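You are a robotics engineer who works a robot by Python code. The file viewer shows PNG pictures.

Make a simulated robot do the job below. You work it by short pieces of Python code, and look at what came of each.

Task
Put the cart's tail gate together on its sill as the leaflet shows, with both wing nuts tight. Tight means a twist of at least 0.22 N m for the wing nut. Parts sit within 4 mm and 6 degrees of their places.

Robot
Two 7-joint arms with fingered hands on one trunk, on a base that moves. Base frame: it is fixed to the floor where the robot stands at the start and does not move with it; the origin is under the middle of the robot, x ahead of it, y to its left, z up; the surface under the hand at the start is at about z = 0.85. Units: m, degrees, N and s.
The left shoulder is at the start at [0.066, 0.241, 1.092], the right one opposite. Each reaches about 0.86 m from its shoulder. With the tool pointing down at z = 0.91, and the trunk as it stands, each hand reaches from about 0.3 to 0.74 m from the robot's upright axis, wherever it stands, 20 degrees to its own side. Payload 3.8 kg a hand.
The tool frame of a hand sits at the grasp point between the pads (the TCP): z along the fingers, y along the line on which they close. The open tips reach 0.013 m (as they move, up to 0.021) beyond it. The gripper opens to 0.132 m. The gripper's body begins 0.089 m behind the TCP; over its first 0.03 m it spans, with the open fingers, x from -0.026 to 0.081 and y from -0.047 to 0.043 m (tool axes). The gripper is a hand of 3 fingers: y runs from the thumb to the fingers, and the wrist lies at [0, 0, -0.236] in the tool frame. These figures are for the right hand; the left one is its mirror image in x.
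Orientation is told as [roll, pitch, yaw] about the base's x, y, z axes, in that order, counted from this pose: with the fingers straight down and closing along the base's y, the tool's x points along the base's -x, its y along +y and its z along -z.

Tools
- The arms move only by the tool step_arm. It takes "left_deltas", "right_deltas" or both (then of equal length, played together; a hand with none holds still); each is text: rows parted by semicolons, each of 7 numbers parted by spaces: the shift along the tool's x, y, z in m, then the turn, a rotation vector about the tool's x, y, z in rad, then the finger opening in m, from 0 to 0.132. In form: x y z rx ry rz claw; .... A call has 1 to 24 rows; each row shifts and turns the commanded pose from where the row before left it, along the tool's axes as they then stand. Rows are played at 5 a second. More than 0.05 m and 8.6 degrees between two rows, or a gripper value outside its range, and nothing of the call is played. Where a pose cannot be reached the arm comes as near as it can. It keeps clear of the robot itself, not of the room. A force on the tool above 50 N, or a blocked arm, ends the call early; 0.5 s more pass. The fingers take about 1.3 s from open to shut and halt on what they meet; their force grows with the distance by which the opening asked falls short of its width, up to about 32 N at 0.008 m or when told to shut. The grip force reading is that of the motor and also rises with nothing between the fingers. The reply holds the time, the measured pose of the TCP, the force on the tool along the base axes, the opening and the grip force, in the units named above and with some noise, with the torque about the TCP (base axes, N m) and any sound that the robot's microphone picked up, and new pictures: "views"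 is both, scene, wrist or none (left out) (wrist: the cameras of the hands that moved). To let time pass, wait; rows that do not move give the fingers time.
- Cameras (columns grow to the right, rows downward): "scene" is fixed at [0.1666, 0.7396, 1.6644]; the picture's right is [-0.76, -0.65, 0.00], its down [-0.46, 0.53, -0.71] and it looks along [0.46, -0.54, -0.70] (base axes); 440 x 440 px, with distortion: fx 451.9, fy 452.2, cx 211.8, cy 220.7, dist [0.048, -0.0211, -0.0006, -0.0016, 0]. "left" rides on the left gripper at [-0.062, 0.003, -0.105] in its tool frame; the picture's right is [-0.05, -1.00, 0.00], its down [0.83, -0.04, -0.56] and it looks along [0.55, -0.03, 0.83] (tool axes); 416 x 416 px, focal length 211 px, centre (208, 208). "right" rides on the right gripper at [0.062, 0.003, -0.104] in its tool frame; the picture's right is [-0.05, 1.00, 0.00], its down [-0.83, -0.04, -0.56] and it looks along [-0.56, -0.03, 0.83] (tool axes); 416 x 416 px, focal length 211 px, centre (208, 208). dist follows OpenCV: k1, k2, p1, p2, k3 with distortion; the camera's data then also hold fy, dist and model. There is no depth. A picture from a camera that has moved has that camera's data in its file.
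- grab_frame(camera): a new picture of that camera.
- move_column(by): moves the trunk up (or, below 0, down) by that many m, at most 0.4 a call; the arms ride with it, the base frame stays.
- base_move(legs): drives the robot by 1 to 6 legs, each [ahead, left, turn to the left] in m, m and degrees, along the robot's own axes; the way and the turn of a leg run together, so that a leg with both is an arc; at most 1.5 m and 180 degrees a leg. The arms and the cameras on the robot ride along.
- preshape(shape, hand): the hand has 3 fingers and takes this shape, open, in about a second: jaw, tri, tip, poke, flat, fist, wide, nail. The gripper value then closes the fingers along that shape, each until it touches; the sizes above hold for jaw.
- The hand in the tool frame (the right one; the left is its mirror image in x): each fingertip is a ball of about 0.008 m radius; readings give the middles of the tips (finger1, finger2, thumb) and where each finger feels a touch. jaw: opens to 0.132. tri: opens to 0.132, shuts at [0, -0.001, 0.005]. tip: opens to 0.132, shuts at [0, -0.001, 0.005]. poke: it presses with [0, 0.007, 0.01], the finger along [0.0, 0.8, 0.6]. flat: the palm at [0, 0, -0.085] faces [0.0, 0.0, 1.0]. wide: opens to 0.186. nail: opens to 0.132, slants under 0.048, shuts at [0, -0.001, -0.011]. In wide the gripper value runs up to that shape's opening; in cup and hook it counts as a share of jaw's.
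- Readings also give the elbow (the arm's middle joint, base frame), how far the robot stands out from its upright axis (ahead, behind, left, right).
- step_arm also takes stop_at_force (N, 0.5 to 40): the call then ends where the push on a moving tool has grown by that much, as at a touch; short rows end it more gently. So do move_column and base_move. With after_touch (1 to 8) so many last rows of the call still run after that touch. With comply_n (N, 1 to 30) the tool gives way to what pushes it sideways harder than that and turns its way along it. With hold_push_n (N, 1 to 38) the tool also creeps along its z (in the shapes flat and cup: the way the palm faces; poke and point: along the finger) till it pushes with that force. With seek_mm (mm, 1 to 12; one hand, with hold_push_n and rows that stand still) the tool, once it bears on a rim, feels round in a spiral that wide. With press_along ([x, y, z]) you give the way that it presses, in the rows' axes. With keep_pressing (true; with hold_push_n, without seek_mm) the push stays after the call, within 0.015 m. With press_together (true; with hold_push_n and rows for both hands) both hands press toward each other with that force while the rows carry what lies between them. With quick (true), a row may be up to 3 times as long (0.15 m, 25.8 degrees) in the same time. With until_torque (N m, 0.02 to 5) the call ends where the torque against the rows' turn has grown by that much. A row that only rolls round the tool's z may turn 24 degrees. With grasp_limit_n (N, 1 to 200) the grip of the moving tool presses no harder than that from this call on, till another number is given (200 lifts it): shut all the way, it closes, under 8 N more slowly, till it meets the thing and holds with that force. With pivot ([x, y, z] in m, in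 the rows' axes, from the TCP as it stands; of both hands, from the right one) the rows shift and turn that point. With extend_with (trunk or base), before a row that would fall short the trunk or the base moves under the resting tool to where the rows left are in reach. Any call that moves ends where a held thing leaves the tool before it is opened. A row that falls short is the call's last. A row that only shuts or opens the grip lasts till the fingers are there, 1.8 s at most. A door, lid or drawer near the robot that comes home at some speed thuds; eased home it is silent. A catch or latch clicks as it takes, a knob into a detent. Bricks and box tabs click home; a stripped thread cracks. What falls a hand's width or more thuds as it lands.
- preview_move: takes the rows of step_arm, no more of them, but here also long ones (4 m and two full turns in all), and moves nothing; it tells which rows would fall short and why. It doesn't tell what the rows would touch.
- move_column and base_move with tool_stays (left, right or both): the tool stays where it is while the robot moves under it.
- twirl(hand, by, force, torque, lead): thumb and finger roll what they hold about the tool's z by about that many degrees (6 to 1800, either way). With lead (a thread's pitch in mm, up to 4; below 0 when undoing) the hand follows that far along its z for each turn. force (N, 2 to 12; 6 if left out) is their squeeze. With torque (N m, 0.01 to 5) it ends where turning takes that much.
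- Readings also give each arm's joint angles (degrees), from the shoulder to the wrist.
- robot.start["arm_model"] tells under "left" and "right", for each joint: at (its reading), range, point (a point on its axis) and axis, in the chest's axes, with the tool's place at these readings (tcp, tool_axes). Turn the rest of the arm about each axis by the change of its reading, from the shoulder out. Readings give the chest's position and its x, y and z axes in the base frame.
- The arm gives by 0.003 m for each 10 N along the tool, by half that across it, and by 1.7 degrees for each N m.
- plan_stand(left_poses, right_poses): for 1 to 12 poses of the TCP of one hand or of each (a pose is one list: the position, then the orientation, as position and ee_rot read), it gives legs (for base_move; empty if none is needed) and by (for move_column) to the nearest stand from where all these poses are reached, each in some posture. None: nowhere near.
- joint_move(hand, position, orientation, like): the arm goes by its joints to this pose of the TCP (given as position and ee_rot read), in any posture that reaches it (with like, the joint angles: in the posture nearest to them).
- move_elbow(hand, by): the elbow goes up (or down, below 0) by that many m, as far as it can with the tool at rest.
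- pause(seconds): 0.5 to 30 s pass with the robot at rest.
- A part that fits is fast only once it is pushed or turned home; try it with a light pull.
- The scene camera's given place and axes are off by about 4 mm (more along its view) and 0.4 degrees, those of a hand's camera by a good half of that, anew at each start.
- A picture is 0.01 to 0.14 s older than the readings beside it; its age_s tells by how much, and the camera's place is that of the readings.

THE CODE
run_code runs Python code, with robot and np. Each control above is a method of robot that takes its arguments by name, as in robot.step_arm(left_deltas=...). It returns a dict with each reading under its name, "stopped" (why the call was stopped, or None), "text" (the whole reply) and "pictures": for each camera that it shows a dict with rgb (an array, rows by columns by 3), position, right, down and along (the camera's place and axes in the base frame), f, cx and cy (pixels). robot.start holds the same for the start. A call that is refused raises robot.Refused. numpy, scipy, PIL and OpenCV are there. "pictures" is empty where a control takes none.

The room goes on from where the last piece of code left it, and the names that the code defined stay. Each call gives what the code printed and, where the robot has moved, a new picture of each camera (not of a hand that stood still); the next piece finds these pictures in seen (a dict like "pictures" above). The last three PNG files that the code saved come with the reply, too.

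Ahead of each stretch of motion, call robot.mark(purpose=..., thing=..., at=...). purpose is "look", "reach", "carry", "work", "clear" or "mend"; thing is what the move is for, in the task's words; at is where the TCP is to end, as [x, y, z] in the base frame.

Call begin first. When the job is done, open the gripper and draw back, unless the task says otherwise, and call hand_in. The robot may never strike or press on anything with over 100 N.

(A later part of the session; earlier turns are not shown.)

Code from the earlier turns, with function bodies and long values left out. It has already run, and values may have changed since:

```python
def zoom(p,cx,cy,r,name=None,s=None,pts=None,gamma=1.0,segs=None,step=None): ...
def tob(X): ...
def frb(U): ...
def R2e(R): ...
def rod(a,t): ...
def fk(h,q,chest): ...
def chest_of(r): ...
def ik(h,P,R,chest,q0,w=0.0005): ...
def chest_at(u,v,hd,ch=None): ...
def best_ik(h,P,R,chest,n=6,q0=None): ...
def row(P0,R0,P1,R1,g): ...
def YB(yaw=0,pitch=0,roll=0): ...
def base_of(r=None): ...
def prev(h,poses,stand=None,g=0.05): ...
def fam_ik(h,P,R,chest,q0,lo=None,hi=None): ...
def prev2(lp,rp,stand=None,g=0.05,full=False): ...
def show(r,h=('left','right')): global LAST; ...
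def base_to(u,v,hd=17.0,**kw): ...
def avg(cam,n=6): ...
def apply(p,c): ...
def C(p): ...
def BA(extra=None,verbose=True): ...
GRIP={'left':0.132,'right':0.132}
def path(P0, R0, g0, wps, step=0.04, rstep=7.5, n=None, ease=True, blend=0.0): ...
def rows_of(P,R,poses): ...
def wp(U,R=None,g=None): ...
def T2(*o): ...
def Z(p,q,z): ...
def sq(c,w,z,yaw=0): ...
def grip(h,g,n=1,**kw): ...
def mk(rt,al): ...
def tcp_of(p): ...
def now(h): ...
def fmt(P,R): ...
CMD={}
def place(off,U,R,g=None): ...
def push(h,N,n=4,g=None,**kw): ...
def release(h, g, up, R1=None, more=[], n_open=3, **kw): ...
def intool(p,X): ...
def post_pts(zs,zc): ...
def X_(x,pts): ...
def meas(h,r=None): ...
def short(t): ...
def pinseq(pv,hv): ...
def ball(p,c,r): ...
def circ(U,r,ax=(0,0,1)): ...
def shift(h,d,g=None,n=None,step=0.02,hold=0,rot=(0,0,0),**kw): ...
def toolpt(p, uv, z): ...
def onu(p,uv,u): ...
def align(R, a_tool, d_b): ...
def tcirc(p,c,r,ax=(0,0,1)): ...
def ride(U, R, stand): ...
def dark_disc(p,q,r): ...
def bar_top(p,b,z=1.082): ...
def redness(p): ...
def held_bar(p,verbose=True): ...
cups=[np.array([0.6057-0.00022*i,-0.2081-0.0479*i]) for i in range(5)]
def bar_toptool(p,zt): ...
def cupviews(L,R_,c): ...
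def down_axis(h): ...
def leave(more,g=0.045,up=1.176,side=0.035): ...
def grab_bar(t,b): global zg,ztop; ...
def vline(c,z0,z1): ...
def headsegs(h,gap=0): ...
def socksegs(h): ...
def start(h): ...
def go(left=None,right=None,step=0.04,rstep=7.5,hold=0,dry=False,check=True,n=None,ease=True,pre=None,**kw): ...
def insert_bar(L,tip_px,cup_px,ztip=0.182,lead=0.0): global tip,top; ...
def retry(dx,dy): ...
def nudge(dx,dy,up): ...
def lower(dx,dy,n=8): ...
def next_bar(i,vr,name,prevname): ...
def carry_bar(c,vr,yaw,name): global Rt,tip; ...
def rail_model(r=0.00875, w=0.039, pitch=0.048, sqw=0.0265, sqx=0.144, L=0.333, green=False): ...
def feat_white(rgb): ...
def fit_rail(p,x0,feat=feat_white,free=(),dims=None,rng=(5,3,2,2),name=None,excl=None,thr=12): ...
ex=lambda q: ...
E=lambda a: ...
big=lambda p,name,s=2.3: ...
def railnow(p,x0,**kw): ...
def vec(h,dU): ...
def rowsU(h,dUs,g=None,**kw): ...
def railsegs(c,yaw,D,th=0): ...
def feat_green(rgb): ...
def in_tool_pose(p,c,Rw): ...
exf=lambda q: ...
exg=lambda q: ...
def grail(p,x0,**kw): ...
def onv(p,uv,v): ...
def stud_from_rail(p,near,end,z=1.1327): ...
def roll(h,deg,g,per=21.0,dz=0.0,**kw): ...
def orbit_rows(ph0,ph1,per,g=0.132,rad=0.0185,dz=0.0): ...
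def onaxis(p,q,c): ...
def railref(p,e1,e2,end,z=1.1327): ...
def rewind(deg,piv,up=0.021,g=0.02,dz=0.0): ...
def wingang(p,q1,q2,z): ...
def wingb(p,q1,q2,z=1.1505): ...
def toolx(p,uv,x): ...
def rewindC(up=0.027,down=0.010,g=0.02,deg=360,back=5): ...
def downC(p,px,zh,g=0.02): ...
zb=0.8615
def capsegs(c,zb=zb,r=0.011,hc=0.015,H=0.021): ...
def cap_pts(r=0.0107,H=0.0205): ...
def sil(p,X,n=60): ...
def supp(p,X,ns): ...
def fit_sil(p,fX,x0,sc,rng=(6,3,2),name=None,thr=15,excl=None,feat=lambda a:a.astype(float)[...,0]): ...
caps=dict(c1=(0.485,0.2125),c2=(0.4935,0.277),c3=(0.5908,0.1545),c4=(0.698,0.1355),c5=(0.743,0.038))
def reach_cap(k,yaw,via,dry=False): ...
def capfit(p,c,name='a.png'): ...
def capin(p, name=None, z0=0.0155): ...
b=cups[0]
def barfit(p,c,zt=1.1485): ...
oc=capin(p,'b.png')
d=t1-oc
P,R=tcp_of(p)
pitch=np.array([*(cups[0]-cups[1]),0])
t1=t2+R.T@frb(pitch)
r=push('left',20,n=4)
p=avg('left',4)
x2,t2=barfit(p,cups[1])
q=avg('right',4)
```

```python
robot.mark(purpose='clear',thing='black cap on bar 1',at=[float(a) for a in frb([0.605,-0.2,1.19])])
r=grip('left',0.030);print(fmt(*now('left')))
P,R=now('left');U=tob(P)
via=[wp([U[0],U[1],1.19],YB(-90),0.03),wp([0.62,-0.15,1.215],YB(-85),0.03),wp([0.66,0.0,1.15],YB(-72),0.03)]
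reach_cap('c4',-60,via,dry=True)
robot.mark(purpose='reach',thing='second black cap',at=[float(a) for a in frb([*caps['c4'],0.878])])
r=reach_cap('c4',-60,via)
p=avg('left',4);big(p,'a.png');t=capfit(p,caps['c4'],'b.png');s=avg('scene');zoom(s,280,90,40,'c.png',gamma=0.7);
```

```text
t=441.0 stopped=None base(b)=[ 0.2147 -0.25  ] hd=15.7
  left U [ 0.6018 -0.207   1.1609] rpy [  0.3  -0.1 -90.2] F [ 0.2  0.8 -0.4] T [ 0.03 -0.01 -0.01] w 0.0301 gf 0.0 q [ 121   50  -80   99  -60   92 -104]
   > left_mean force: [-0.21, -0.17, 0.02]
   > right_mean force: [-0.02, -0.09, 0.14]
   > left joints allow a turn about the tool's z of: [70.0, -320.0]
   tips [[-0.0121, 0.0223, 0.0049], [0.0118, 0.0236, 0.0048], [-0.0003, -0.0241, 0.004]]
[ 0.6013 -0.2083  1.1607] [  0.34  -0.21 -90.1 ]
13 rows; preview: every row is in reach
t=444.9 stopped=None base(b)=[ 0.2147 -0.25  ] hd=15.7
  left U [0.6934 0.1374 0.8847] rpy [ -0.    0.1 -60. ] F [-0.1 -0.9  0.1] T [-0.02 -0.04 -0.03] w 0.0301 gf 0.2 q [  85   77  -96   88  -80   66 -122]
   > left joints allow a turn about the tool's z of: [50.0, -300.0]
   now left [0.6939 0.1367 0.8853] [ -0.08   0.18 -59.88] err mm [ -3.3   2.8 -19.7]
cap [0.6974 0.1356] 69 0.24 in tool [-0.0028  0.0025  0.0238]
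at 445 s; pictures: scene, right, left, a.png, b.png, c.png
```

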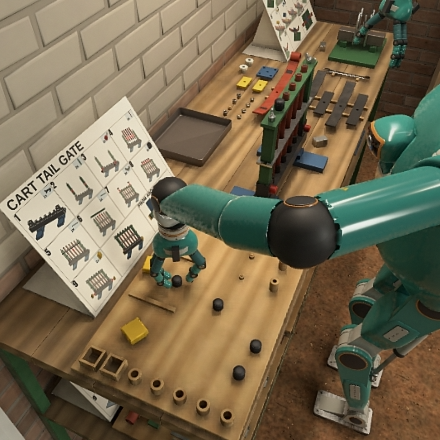

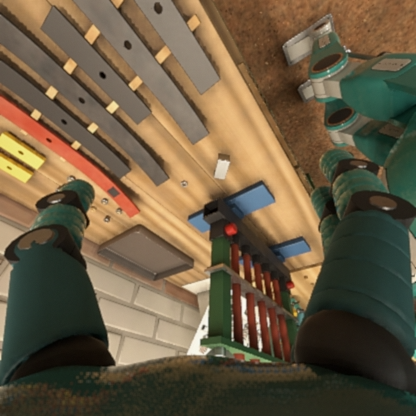

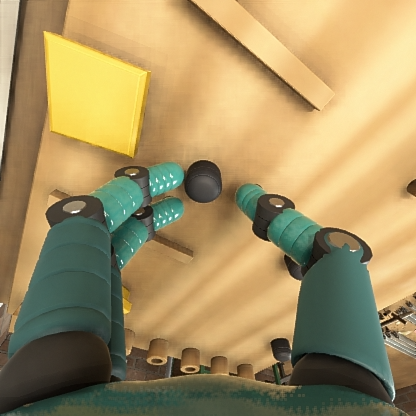

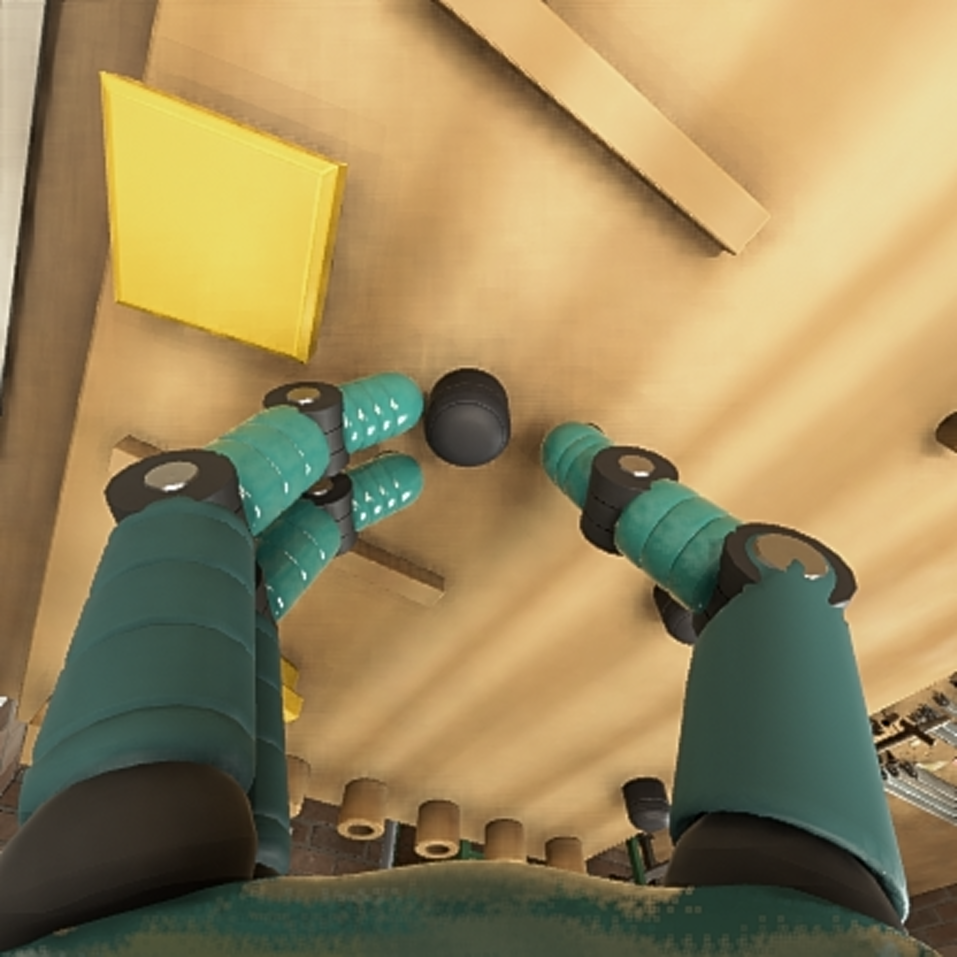

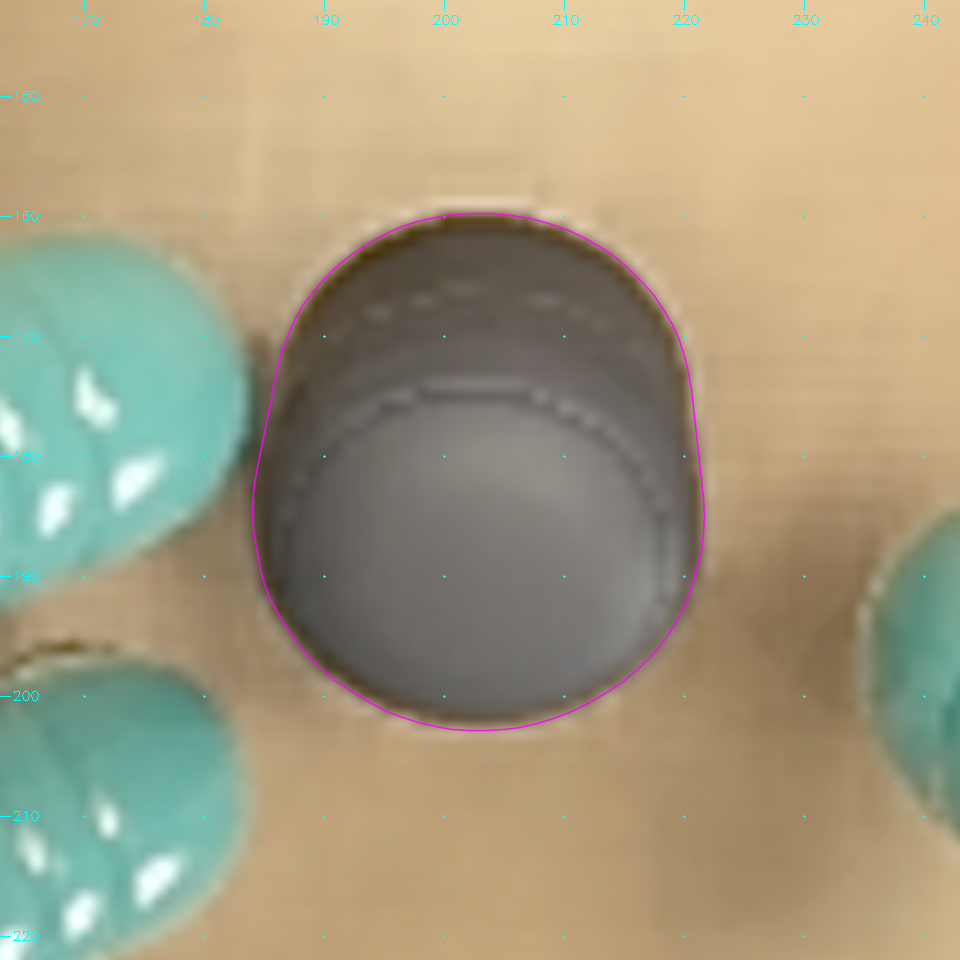

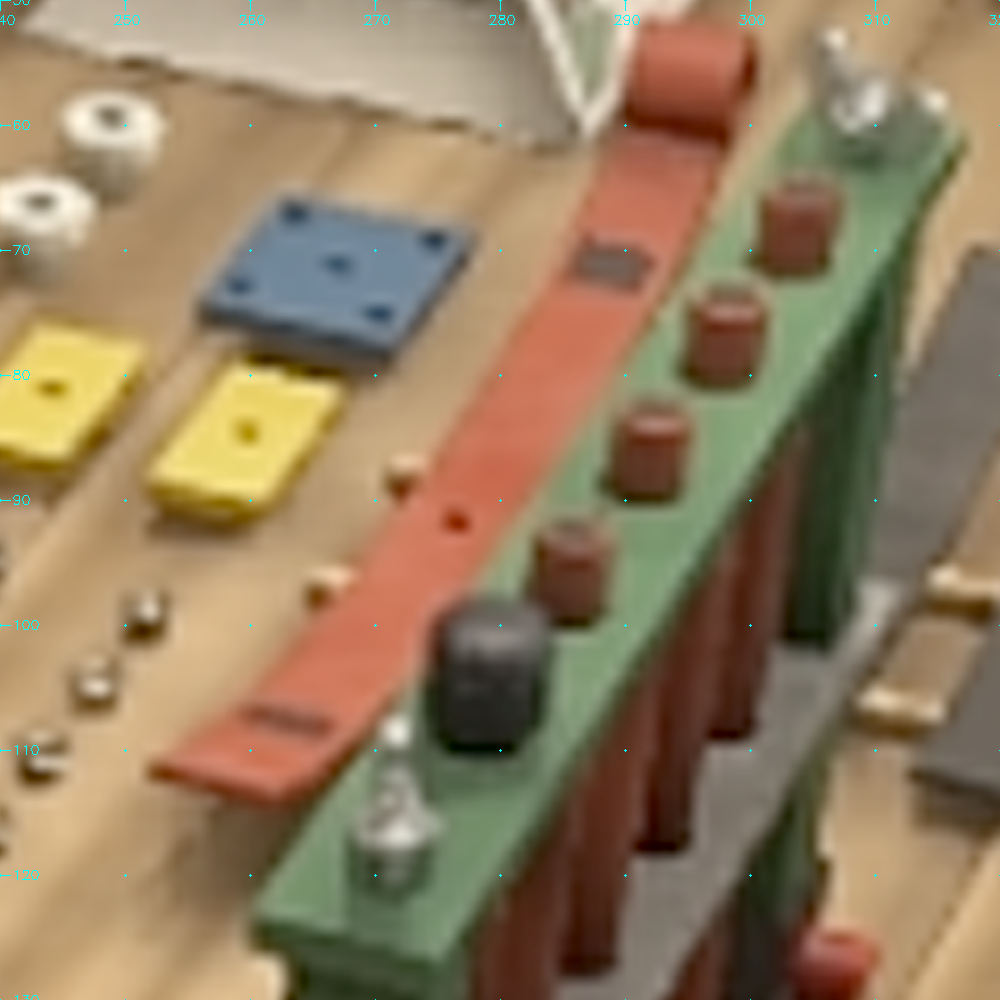

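```python
print(fmt(*now('right')));Lc4=p
offc=np.array([0.0003,0.0015,0])
r=shift('left',[t[0]-offc[0],t[1]-offc[1],t[2]-0.0170],n=1)
p=avg('left',3);t=capfit(p,caps['c4'],'b.png')
```

```text
[ 0.467  -0.6573  1.1022] [ -3.57 -12.76  56.14]
t=445.5 stopped=None base(b)=[ 0.2147 -0.25  ] hd=15.7
  left U [0.6968 0.1348 0.8792] rpy [ -0.1   0.1 -60. ] F [ 0.5 -0.1  0.8] T [ 0.02 -0.02  0.04] w 0.0301 gf 0.0 q [  84   76  -96   88  -80   66 -122]
   > left joints allow a turn about the tool's z of: [50.0, -300.0]
   now [0.6972 0.1356 0.8784] [ -0.2    0.25 -59.8 ]
cap [0.6982 0.1357] 63 0.24 in tool [-0.0005  0.001   0.0169]
at 445 s; pictures: scene, left, b.png
```

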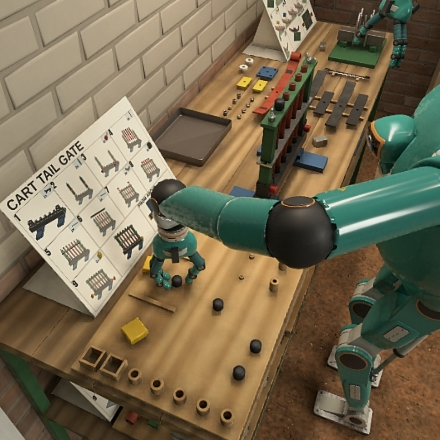

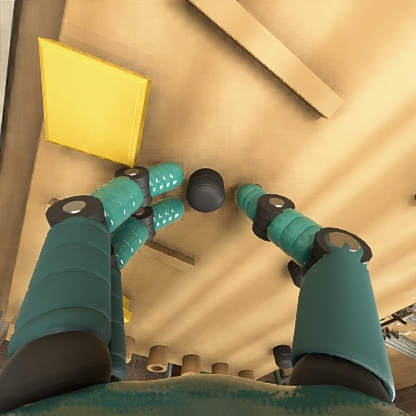

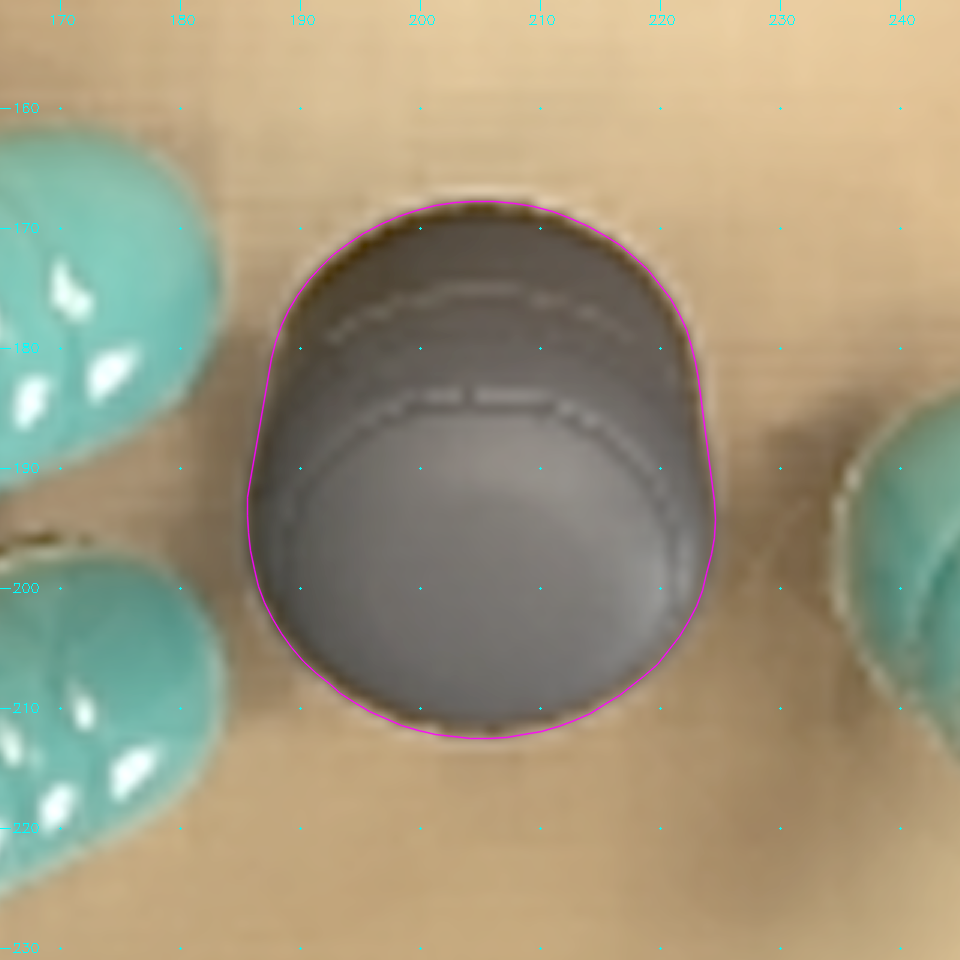

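```python
r=grip('left',0.0,grasp_limit_n=20)
p=avg('left',4);z0=tob(tcp_of(p)[0])[2]-zb;oc=capin(p,'b.png',z0=z0);print(oc,fmt(*now('left')))
def carry_cap(i,yaw,via,dry=False):
    b=cups[i]+[-0.0007,0.0018]
    W=via+[place(oc,[b[0],b[1]+0.009,1.174],YB(yaw),0)]
    if not dry: robot.mark(purpose='carry',thing='black cap onto bar %d'%(i+1),at=[float(a) for a in frb([b[0],b[1],1.151])])
    return go(left=W,step=0.047,dry=dry)
via=[wp([0.695,0.13,0.95],YB(-62),0),wp([0.66,0.02,1.14],YB(-75),0),wp([0.62,-0.13,1.225],YB(-86),0)]
carry_cap(1,-90,via,dry=True);
```

```text
t=446.6 stopped=None base(b)=[ 0.2147 -0.25  ] hd=15.7
  left U [0.6968 0.1345 0.8795] rpy [ -0.    0.1 -60. ] F [ 0.2  0.  -0.1] T [ 0.02 -0.02  0.02] w 0.0142 gf 20.4 q [  84   76  -96   88  -80   66 -122]
   > left_mean force: [-0.11, -0.22, 0.04]
   > left_touch: [[-0.0078, 0.0092, 0.0045], [0.0068, 0.0104, 0.0044], [-0.0014, -0.0117, 0.0048]]
   > right_mean force: [0.2, -0.02, 0.21]
   > left joints allow a turn about the tool's z of: [50.0, -300.0]
   tips [[-0.0113, 0.0135, 0.0051], [0.0117, 0.0128, 0.0053], [0.0001, -0.0167, 0.0038]]
held cap [ 0.0007 -0.0002] 28 0.09
[ 0.0007 -0.0002  0.0171] [0.6973 0.1353 0.8786] [ -0.14   0.21 -59.84]
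14 rows; preview: every row is in reach
at 447 s; pictures: scene, left, b.png
```

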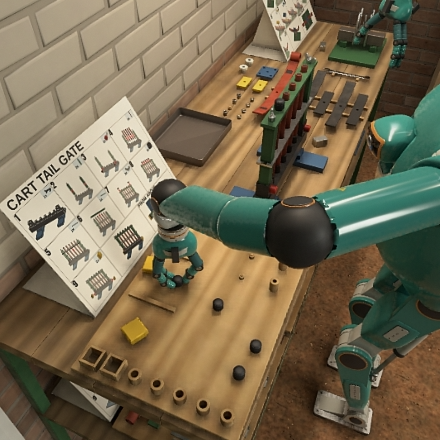

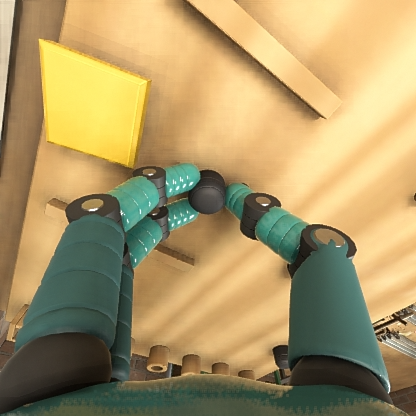

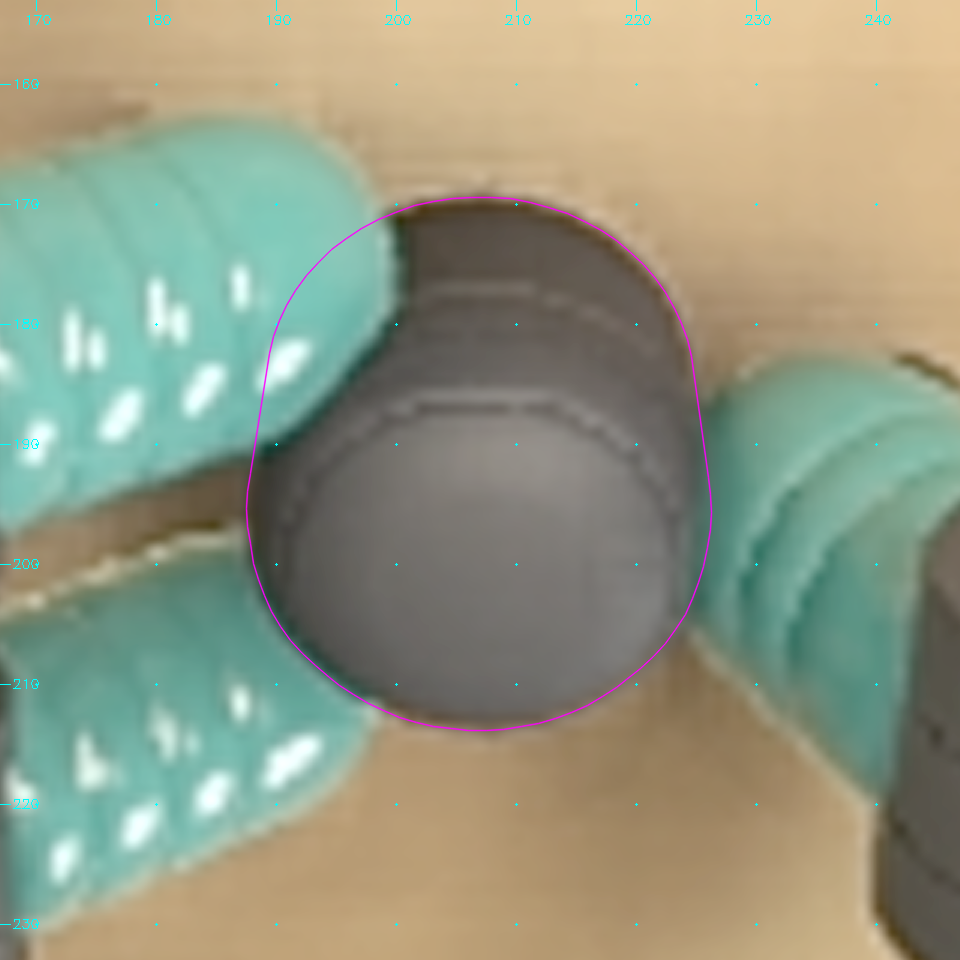

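```python
r=carry_cap(1,-90,via)
p=avg('left',4);x1,t1=barfit(p,cups[1]+[-0.0007,0.0018]);x2,t2=barfit(p,cups[2]+[-0.0007,0.0018]);oc=capin(p,'b.png',z0=oc[2]);print((t1-oc).round(4))
zoom(C(p),205,150,80,'a.png',segs=[circ([x1[0],x1[1],1.1485],x1[2]),circ([x2[0],x2[1],1.1485],x2[2])],gamma=0.8);print(fmt(*now('right')))
```

```text
t=450.5 stopped=None base(b)=[ 0.2147 -0.25  ] hd=15.7
  left U [ 0.6079 -0.244   1.1909] rpy [ -0.1  -0.  -89.7] F [-0.3  0.1  0.3] T [ 0.01  0.05 -0.03] w 0.0138 gf 19.6 q [ 125   43  -80   89  -58   95 -105]
   > left_touch: [[-0.0075, 0.0101, 0.0056], [0.0089, 0.0095, 0.0044], [-0.0002, -0.0096, 0.0046]]
   > left joints allow a turn about the tool's z of: [70.0, -320.0]
   now left [ 0.6079 -0.2455  1.1917] [ -0.09  -0.18 -89.72] err mm [2.9 0.3 0.6]
bar [ 0.6042 -0.256   0.0052] 72 0.05 in tool [-0.0103 -0.0037  0.0433]
bar [ 0.6038 -0.3036  0.0054] 72 0.03 in tool [-0.0579 -0.0043  0.0434]
held cap [0.0005 0.0005] 16 0.14
[-0.0108 -0.0042  0.0261]
[ 0.4671 -0.656   1.1026] [ -3.19 -12.52  56.08]
at 450 s; pictures: scene, left, b.png, a.png
```

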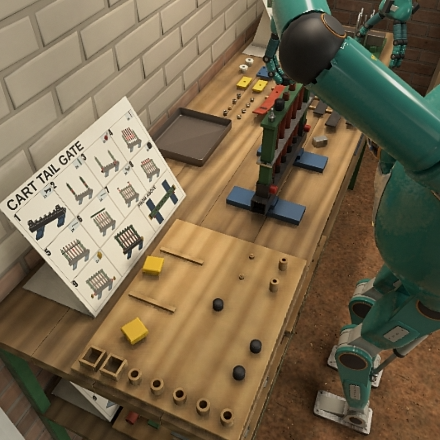

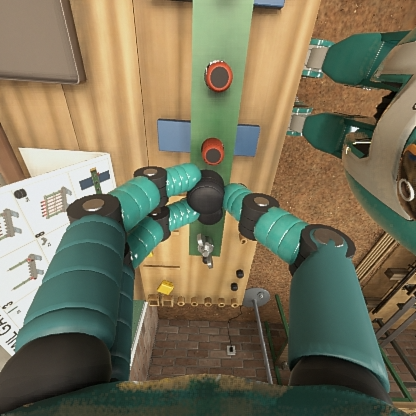

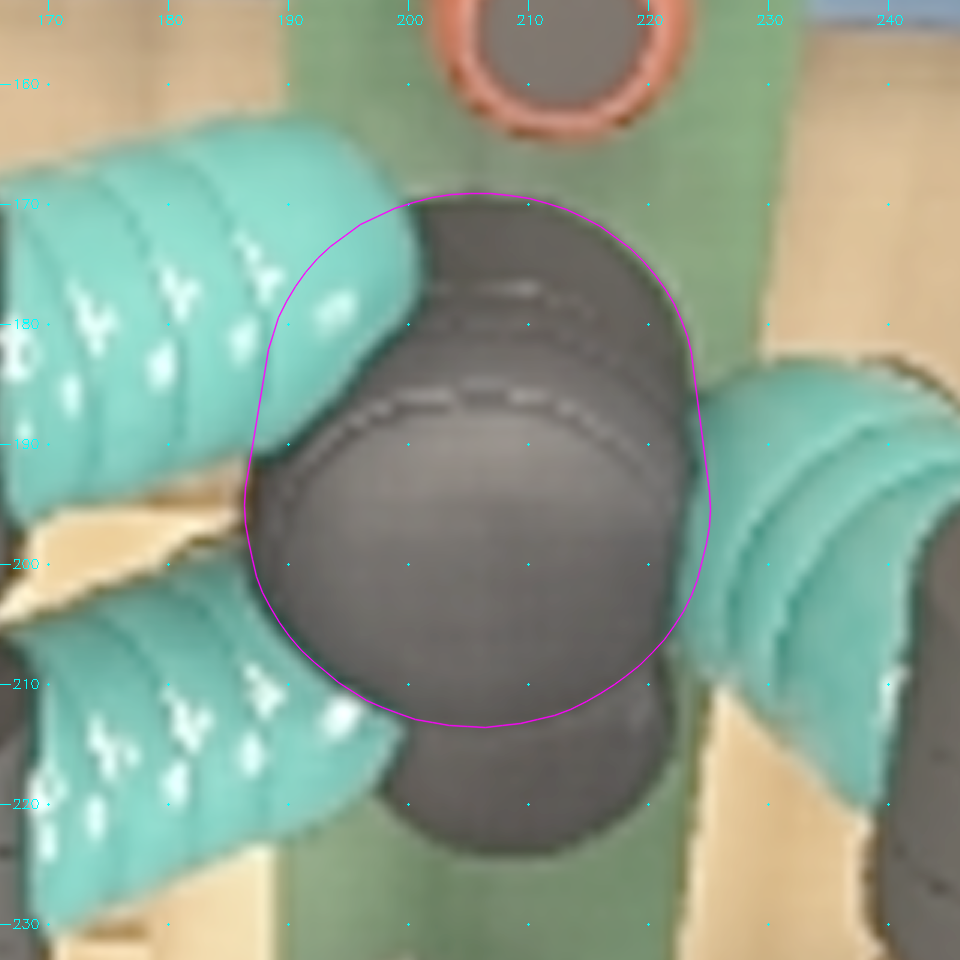

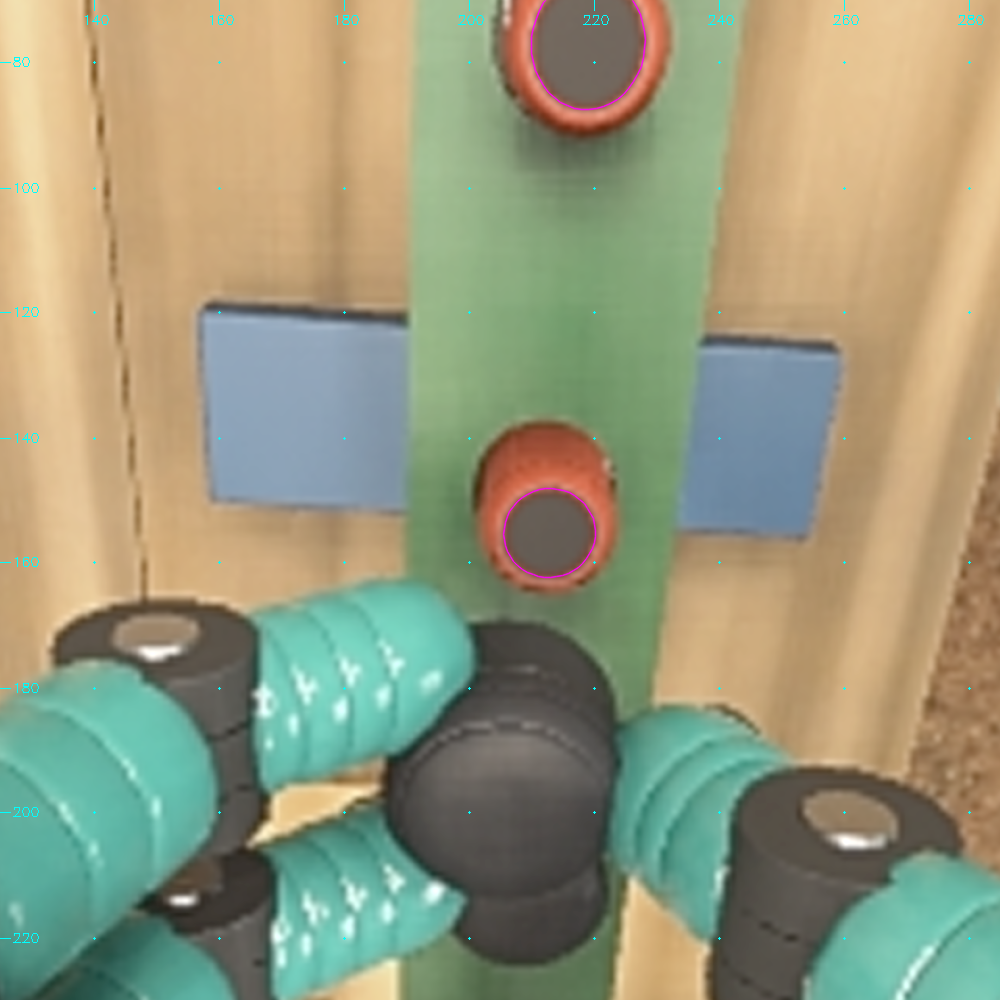

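```python
pitch=np.array([*(np.array(x1[:2])-x2[:2]),0])
d=t1-oc;r=shift('left',[d[0],d[1],d[2]-0.006],n=2)
def chk(i):
    global p,d
    p=avg('left',4);x2,t2=barfit(p,x2_[:2]);P,R=tcp_of(p)
    t1=t2+R.T@frb(pitch);d=t1-oc;print('bar-cap',d.round(4))
    zoom(C(p),205,150,80,'a.png',segs=[circ([x2[0],x2[1],1.1485],x2[2]),circ([x2[0]+pitch[0],x2[1]+pitch[1],1.1327],0.008)],gamma=0.8)
x2_=x2;chk(1)
```

```text
t=451.3 stopped=None base(b)=[ 0.2147 -0.25  ] hd=15.7
  left U [ 0.6044 -0.2547  1.1709] rpy [  0.    0.1 -89.8] F [ 0.3 -0.1  0. ] T [ 0.04 -0.04  0.01] w 0.0138 gf 20.3 q [ 123   42  -81   90  -59   93 -103]
   > left_touch: [[-0.008, 0.0098, 0.0056], [0.0084, 0.01, 0.0041], [-0.001, -0.0097, 0.0039]]
   > left joints allow a turn about the tool's z of: [70.0, -320.0]
   now [ 0.6074 -0.2558  1.1711] [ -0.01  -0.05 -89.81]
bar [ 0.6062 -0.3025  0.0053] 72 0.03 in tool [-0.0467 -0.0014  0.0227]
bar-cap [ 0.0004 -0.0013  0.0055]
at 451 s; pictures: scene, left, a.png
```

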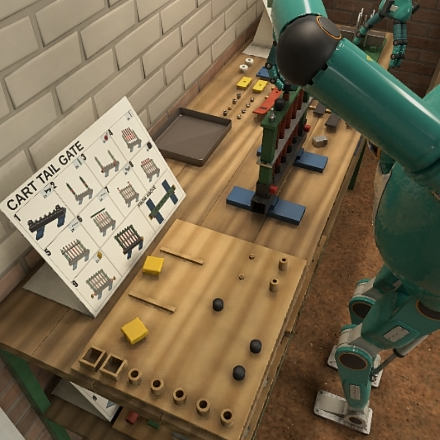

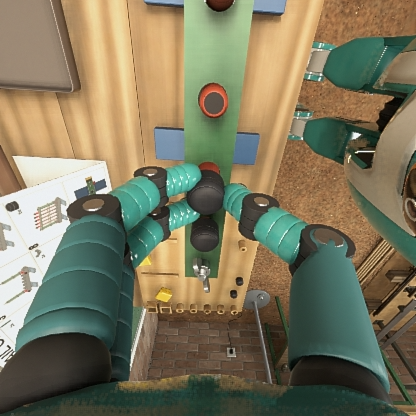

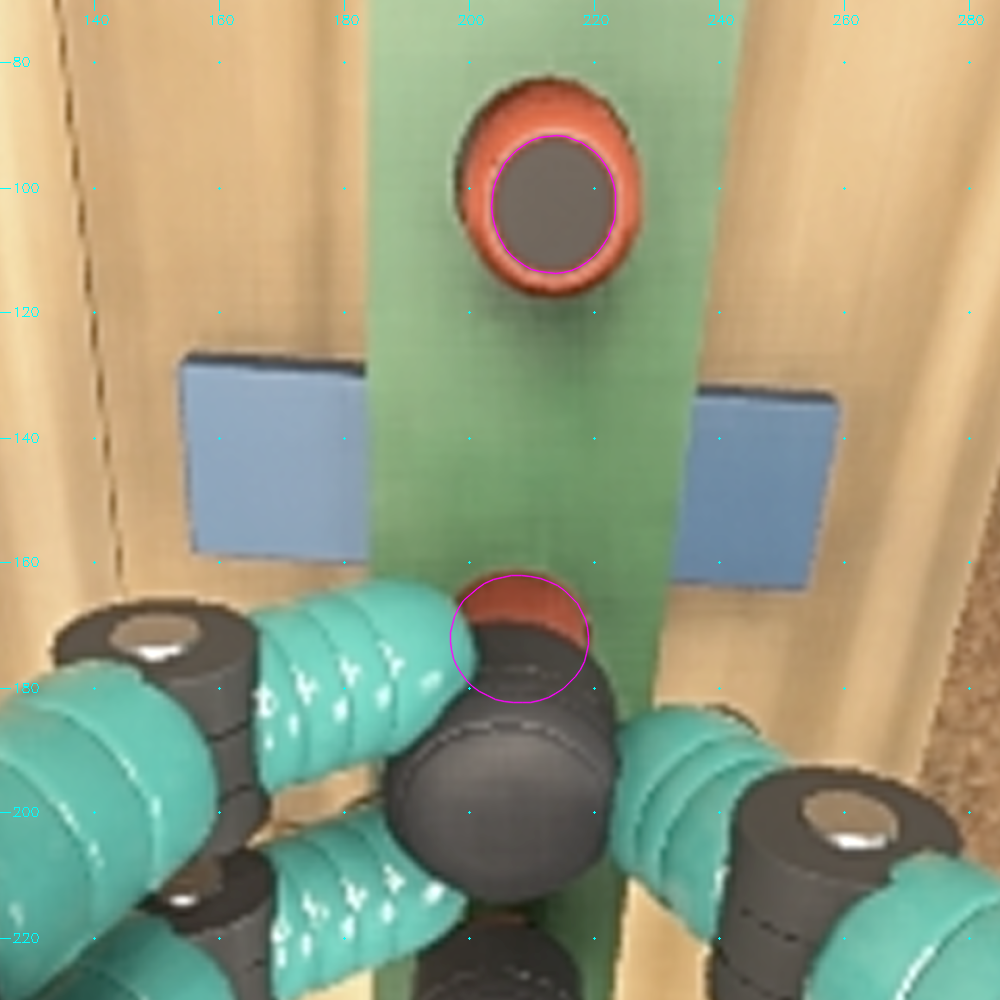

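```python
def seat(i,N=14,n=7):
    b=cups[i];robot.mark(purpose='work',thing='push black cap onto bar %d'%(i+1),at=[float(a) for a in frb([b[0],b[1],1.151])])
    rows=['%.5f %.5f 0 0 0 0 0'%(d[0],d[1])]+['0 0 0 0 0 0 0']*(n-1)
    r=robot.step_arm(left_deltas='; '.join(rows),hold_push_n=N,grasp_limit_n=28);CMD.pop('left',None);show(r,'left');print('   now',fmt(*now('left')));return r
r=seat(1)
p=avg('left',4);x2,t2=barfit(p,x2_[:2]);zoom(p,205,150,80,'a.png',gamma=0.8);
```

```text
t=452.9 stopped=None base(b)=[ 0.2147 -0.25  ] hd=15.7
  left U [ 0.6025 -0.2546  1.1522] rpy [  0.4  -0.1 -89.7] F [ 0.   0.7 15.4] T [ 0.01 -0.14  0.  ] w 0.0134 gf 28.4 q [ 122   42  -81   93  -61   90 -102]
   > left_mean force: [0.33, 0.63, 7.1]
   > left_touch: [[-0.0085, 0.0098, 0.0076], [0.0068, 0.0101, 0.006], [-0.0004, -0.0094, 0.0038]]
   > right_mean force: [-0.29, -0.16, -0.11]
   > left joints allow a turn about the tool's z of: [70.0, -320.0]
   > heard: snap
   now [ 0.6045 -0.2554  1.1518] [  0.39  -0.22 -89.65]
bar [ 0.6049 -0.3022  0.0054] 72 0.01 in tool [-0.0468  0.0002  0.0035]
at 453 s; pictures: scene, left, a.png
```

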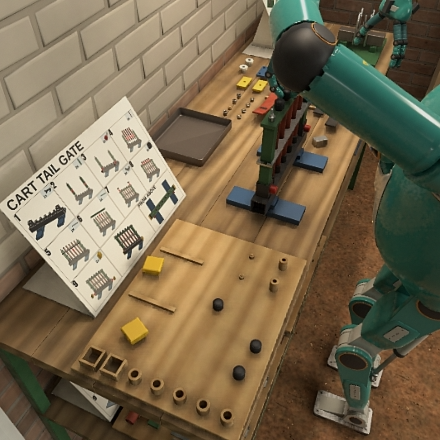

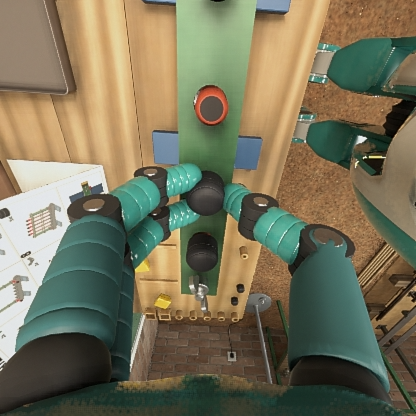

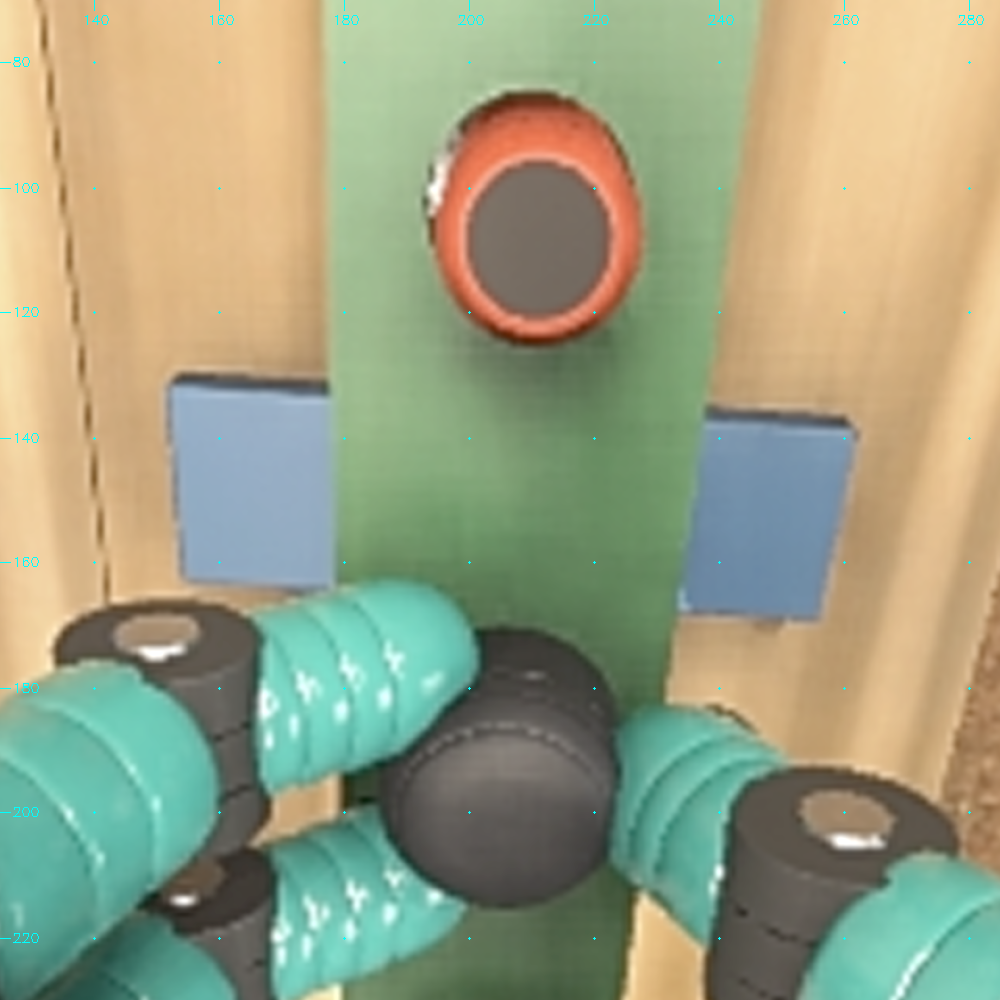

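```python
def release(i):
    b=cups[i];robot.mark(purpose='clear',thing='black cap on bar %d'%(i+1),at=[float(a) for a in frb([b[0],b[1],1.19])])
    r=robot.step_arm(left_deltas='0 0 -0.003 0 0 0 0.03; 0 0 -0.002 0 0 0 0.03; 0 0 -0.012 0 0 0 0.03; 0 0 -0.02 0 0 0 0.03');GRIP['left']=0.03;CMD.pop('left',None);show(r,'left');print('   now',fmt(*now('left')));return r
def reach_cap(k,yaw,via,dry=False,zh=0.915):
    c=np.array(caps[k])
    W=via+[wp([c[0]-0.002,c[1]-0.012,0.995],YB(yaw),0.030),place(offc,[*c,zh],YB(yaw),0.030)]
    if not dry: robot.mark(purpose='reach',thing='next black cap',at=[float(a) for a in frb([*c,0.878])])
    return go(left=W,step=0.047,dry=dry)
r=release(1)
via=[wp([0.605,-0.16,1.22],YB(-86),0.03),wp([0.60,0.02,1.15],YB(-75),0.03)]
reach_cap('c3',-65,via,dry=True)
r=reach_cap('c3',-65,via)
p=avg('left',4);t=capfit(p,caps['c3'],'b.png');s=avg('scene');zoom(s,280,90,40,'c.png',gamma=0.7);
```

```text
t=454.2 stopped=None base(b)=[ 0.2147 -0.25  ] hd=15.7
  left U [ 0.6024 -0.2539  1.1833] rpy [ -0.2  -0.1 -89.9] F [ 0.9 -0.1 -0.1] T [ 0.02  0.01 -0.05] w 0.0326 gf 0.0 q [ 124   42  -79   89  -59   95 -103]
   > left joints allow a turn about the tool's z of: [70.0, -320.0]
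   now [ 0.6033 -0.255   1.1823] [ -0.09  -0.03 -89.87]
14 rows; preview: every row is in reach
t=458.1 stopped=None base(b)=[ 0.2147 -0.25  ] hd=15.7
  left U [0.5883 0.1532 0.9141] rpy [ -0.   -0.2 -65.1] F [ 0.  -0.5  0.7] T [-0.01  0.   -0.01] w 0.0326 gf 0.1 q [  85   96  -95  114  -84   66 -121]
   > left joints allow a turn about the tool's z of: [50.0, -290.0]
   now left [0.5887 0.1528 0.915 ] [  0.09  -0.15 -65.12] err mm [-0.9 -0.8  0. ]
cap [0.5903 0.1543] 72 0.0 in tool [0.0008 0.002  0.0535]
at 458 s; pictures: scene, right, left, b.png, c.png
```

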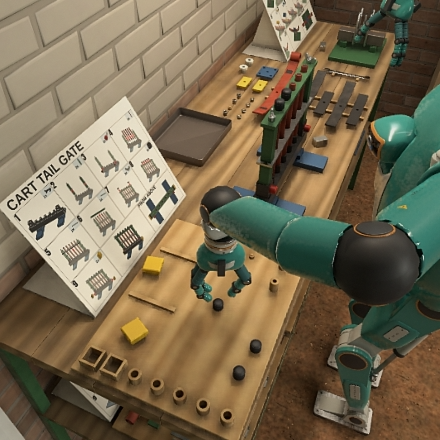

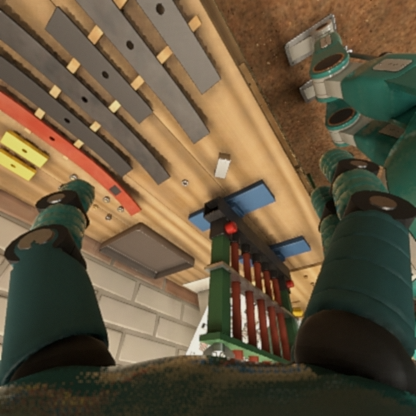

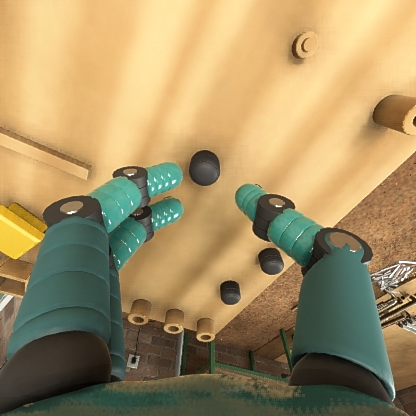

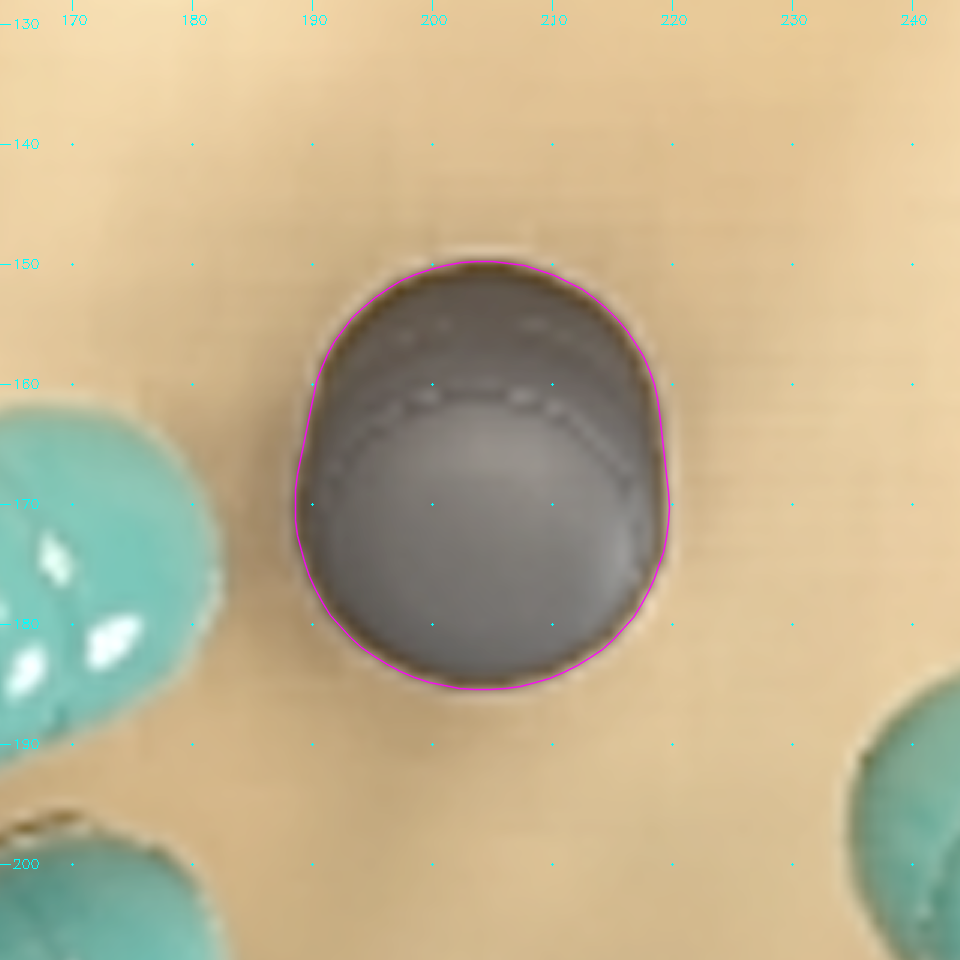

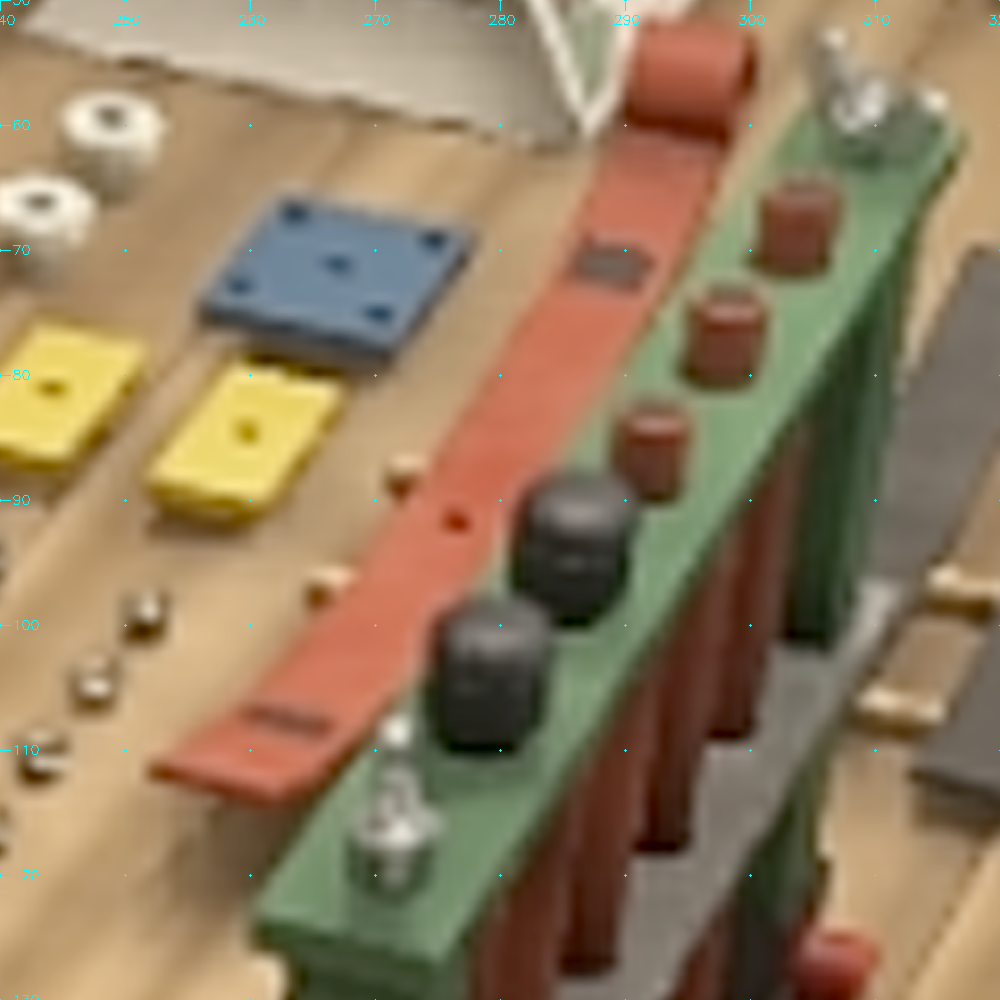

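```python
print(fmt(*now('right')))
def take(k):
    global p,oc,t
    r=shift('left',[t[0]-offc[0],t[1]-offc[1],t[2]-0.0172],n=3)
    p=avg('left',3);t=capfit(p,caps[k],'b.png')
    if abs(t[0]-offc[0])>0.003 or abs(t[1]-offc[1])>0.003 or not 0.0145<t[2]<0.019: print('CHECK');return False
    r=grip('left',0.0,grasp_limit_n=20)
    p=avg('left',4);z0=tob(tcp_of(p)[0])[2]-zb;oc=capin(p,'b.png',z0=min(z0,t[2]+0.0003));print(oc,z0,fmt(*now('left')));return True
ok=take('c3')
via=[wp([0.59,0.15,0.95],YB(-66),0),wp([0.595,0.03,1.14],YB(-76),0),wp([0.605,-0.14,1.225],YB(-85),0),wp([0.605,-0.24,1.215],YB(-89),0)]
carry_cap(2,-90,via,dry=True);
```

```text
[ 0.4653 -0.6578  1.1067] [ -4.06 -12.63  56.26]
t=459.1 stopped=None base(b)=[ 0.2147 -0.25  ] hd=15.7
  left U [0.5881 0.1547 0.8804] rpy [ -0.   -0.2 -65.1] F [ 0.2 -0.4  0.5] T [-0.   -0.01 -0.04] w 0.0326 gf 0.1 q [  85   94 -100  112  -86   61 -120]
   > left joints allow a turn about the tool's z of: [50.0, -290.0]
   now [0.5881 0.1553 0.8802] [ -0.02  -0.16 -65.08]
cap [0.5896 0.1547] 72 0.23 in tool [-0.0011  0.0011  0.0187]
t=460.4 stopped=None base(b)=[ 0.2147 -0.25  ] hd=15.7
  left U [0.5882 0.155  0.8807] rpy [ -0.   -0.2 -65.1] F [-0.9  0.3  0.5] T [0.01 0.02 0.01] w 0.0158 gf 8.2 q [  85   94 -100  112  -86   61 -120]
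   > left_mean force: [0.06, -0.01, -0.02]
   > left_touch: [-, [0.0055, 0.0069, 0.0059], [0.0012, -0.0121, 0.0047]]
   > right_mean force: [-0.09, 0.13, -0.1]
   > left joints allow a turn about the tool's z of: [50.0, -290.0]
   tips [[-0.0119, 0.0166, 0.0058], [0.0123, 0.0119, 0.0058], [-0.0005, -0.0201, 0.0046]]
held cap [-0.001  -0.0019] 31 0.13
[-0.001  -0.0019  0.019 ] 0.018999933057656793 [0.5881 0.1556 0.8805] [  0.    -0.18 -65.1 ]
15 rows; preview: every row is in reach
at 460 s; pictures: scene, left, b.png
```

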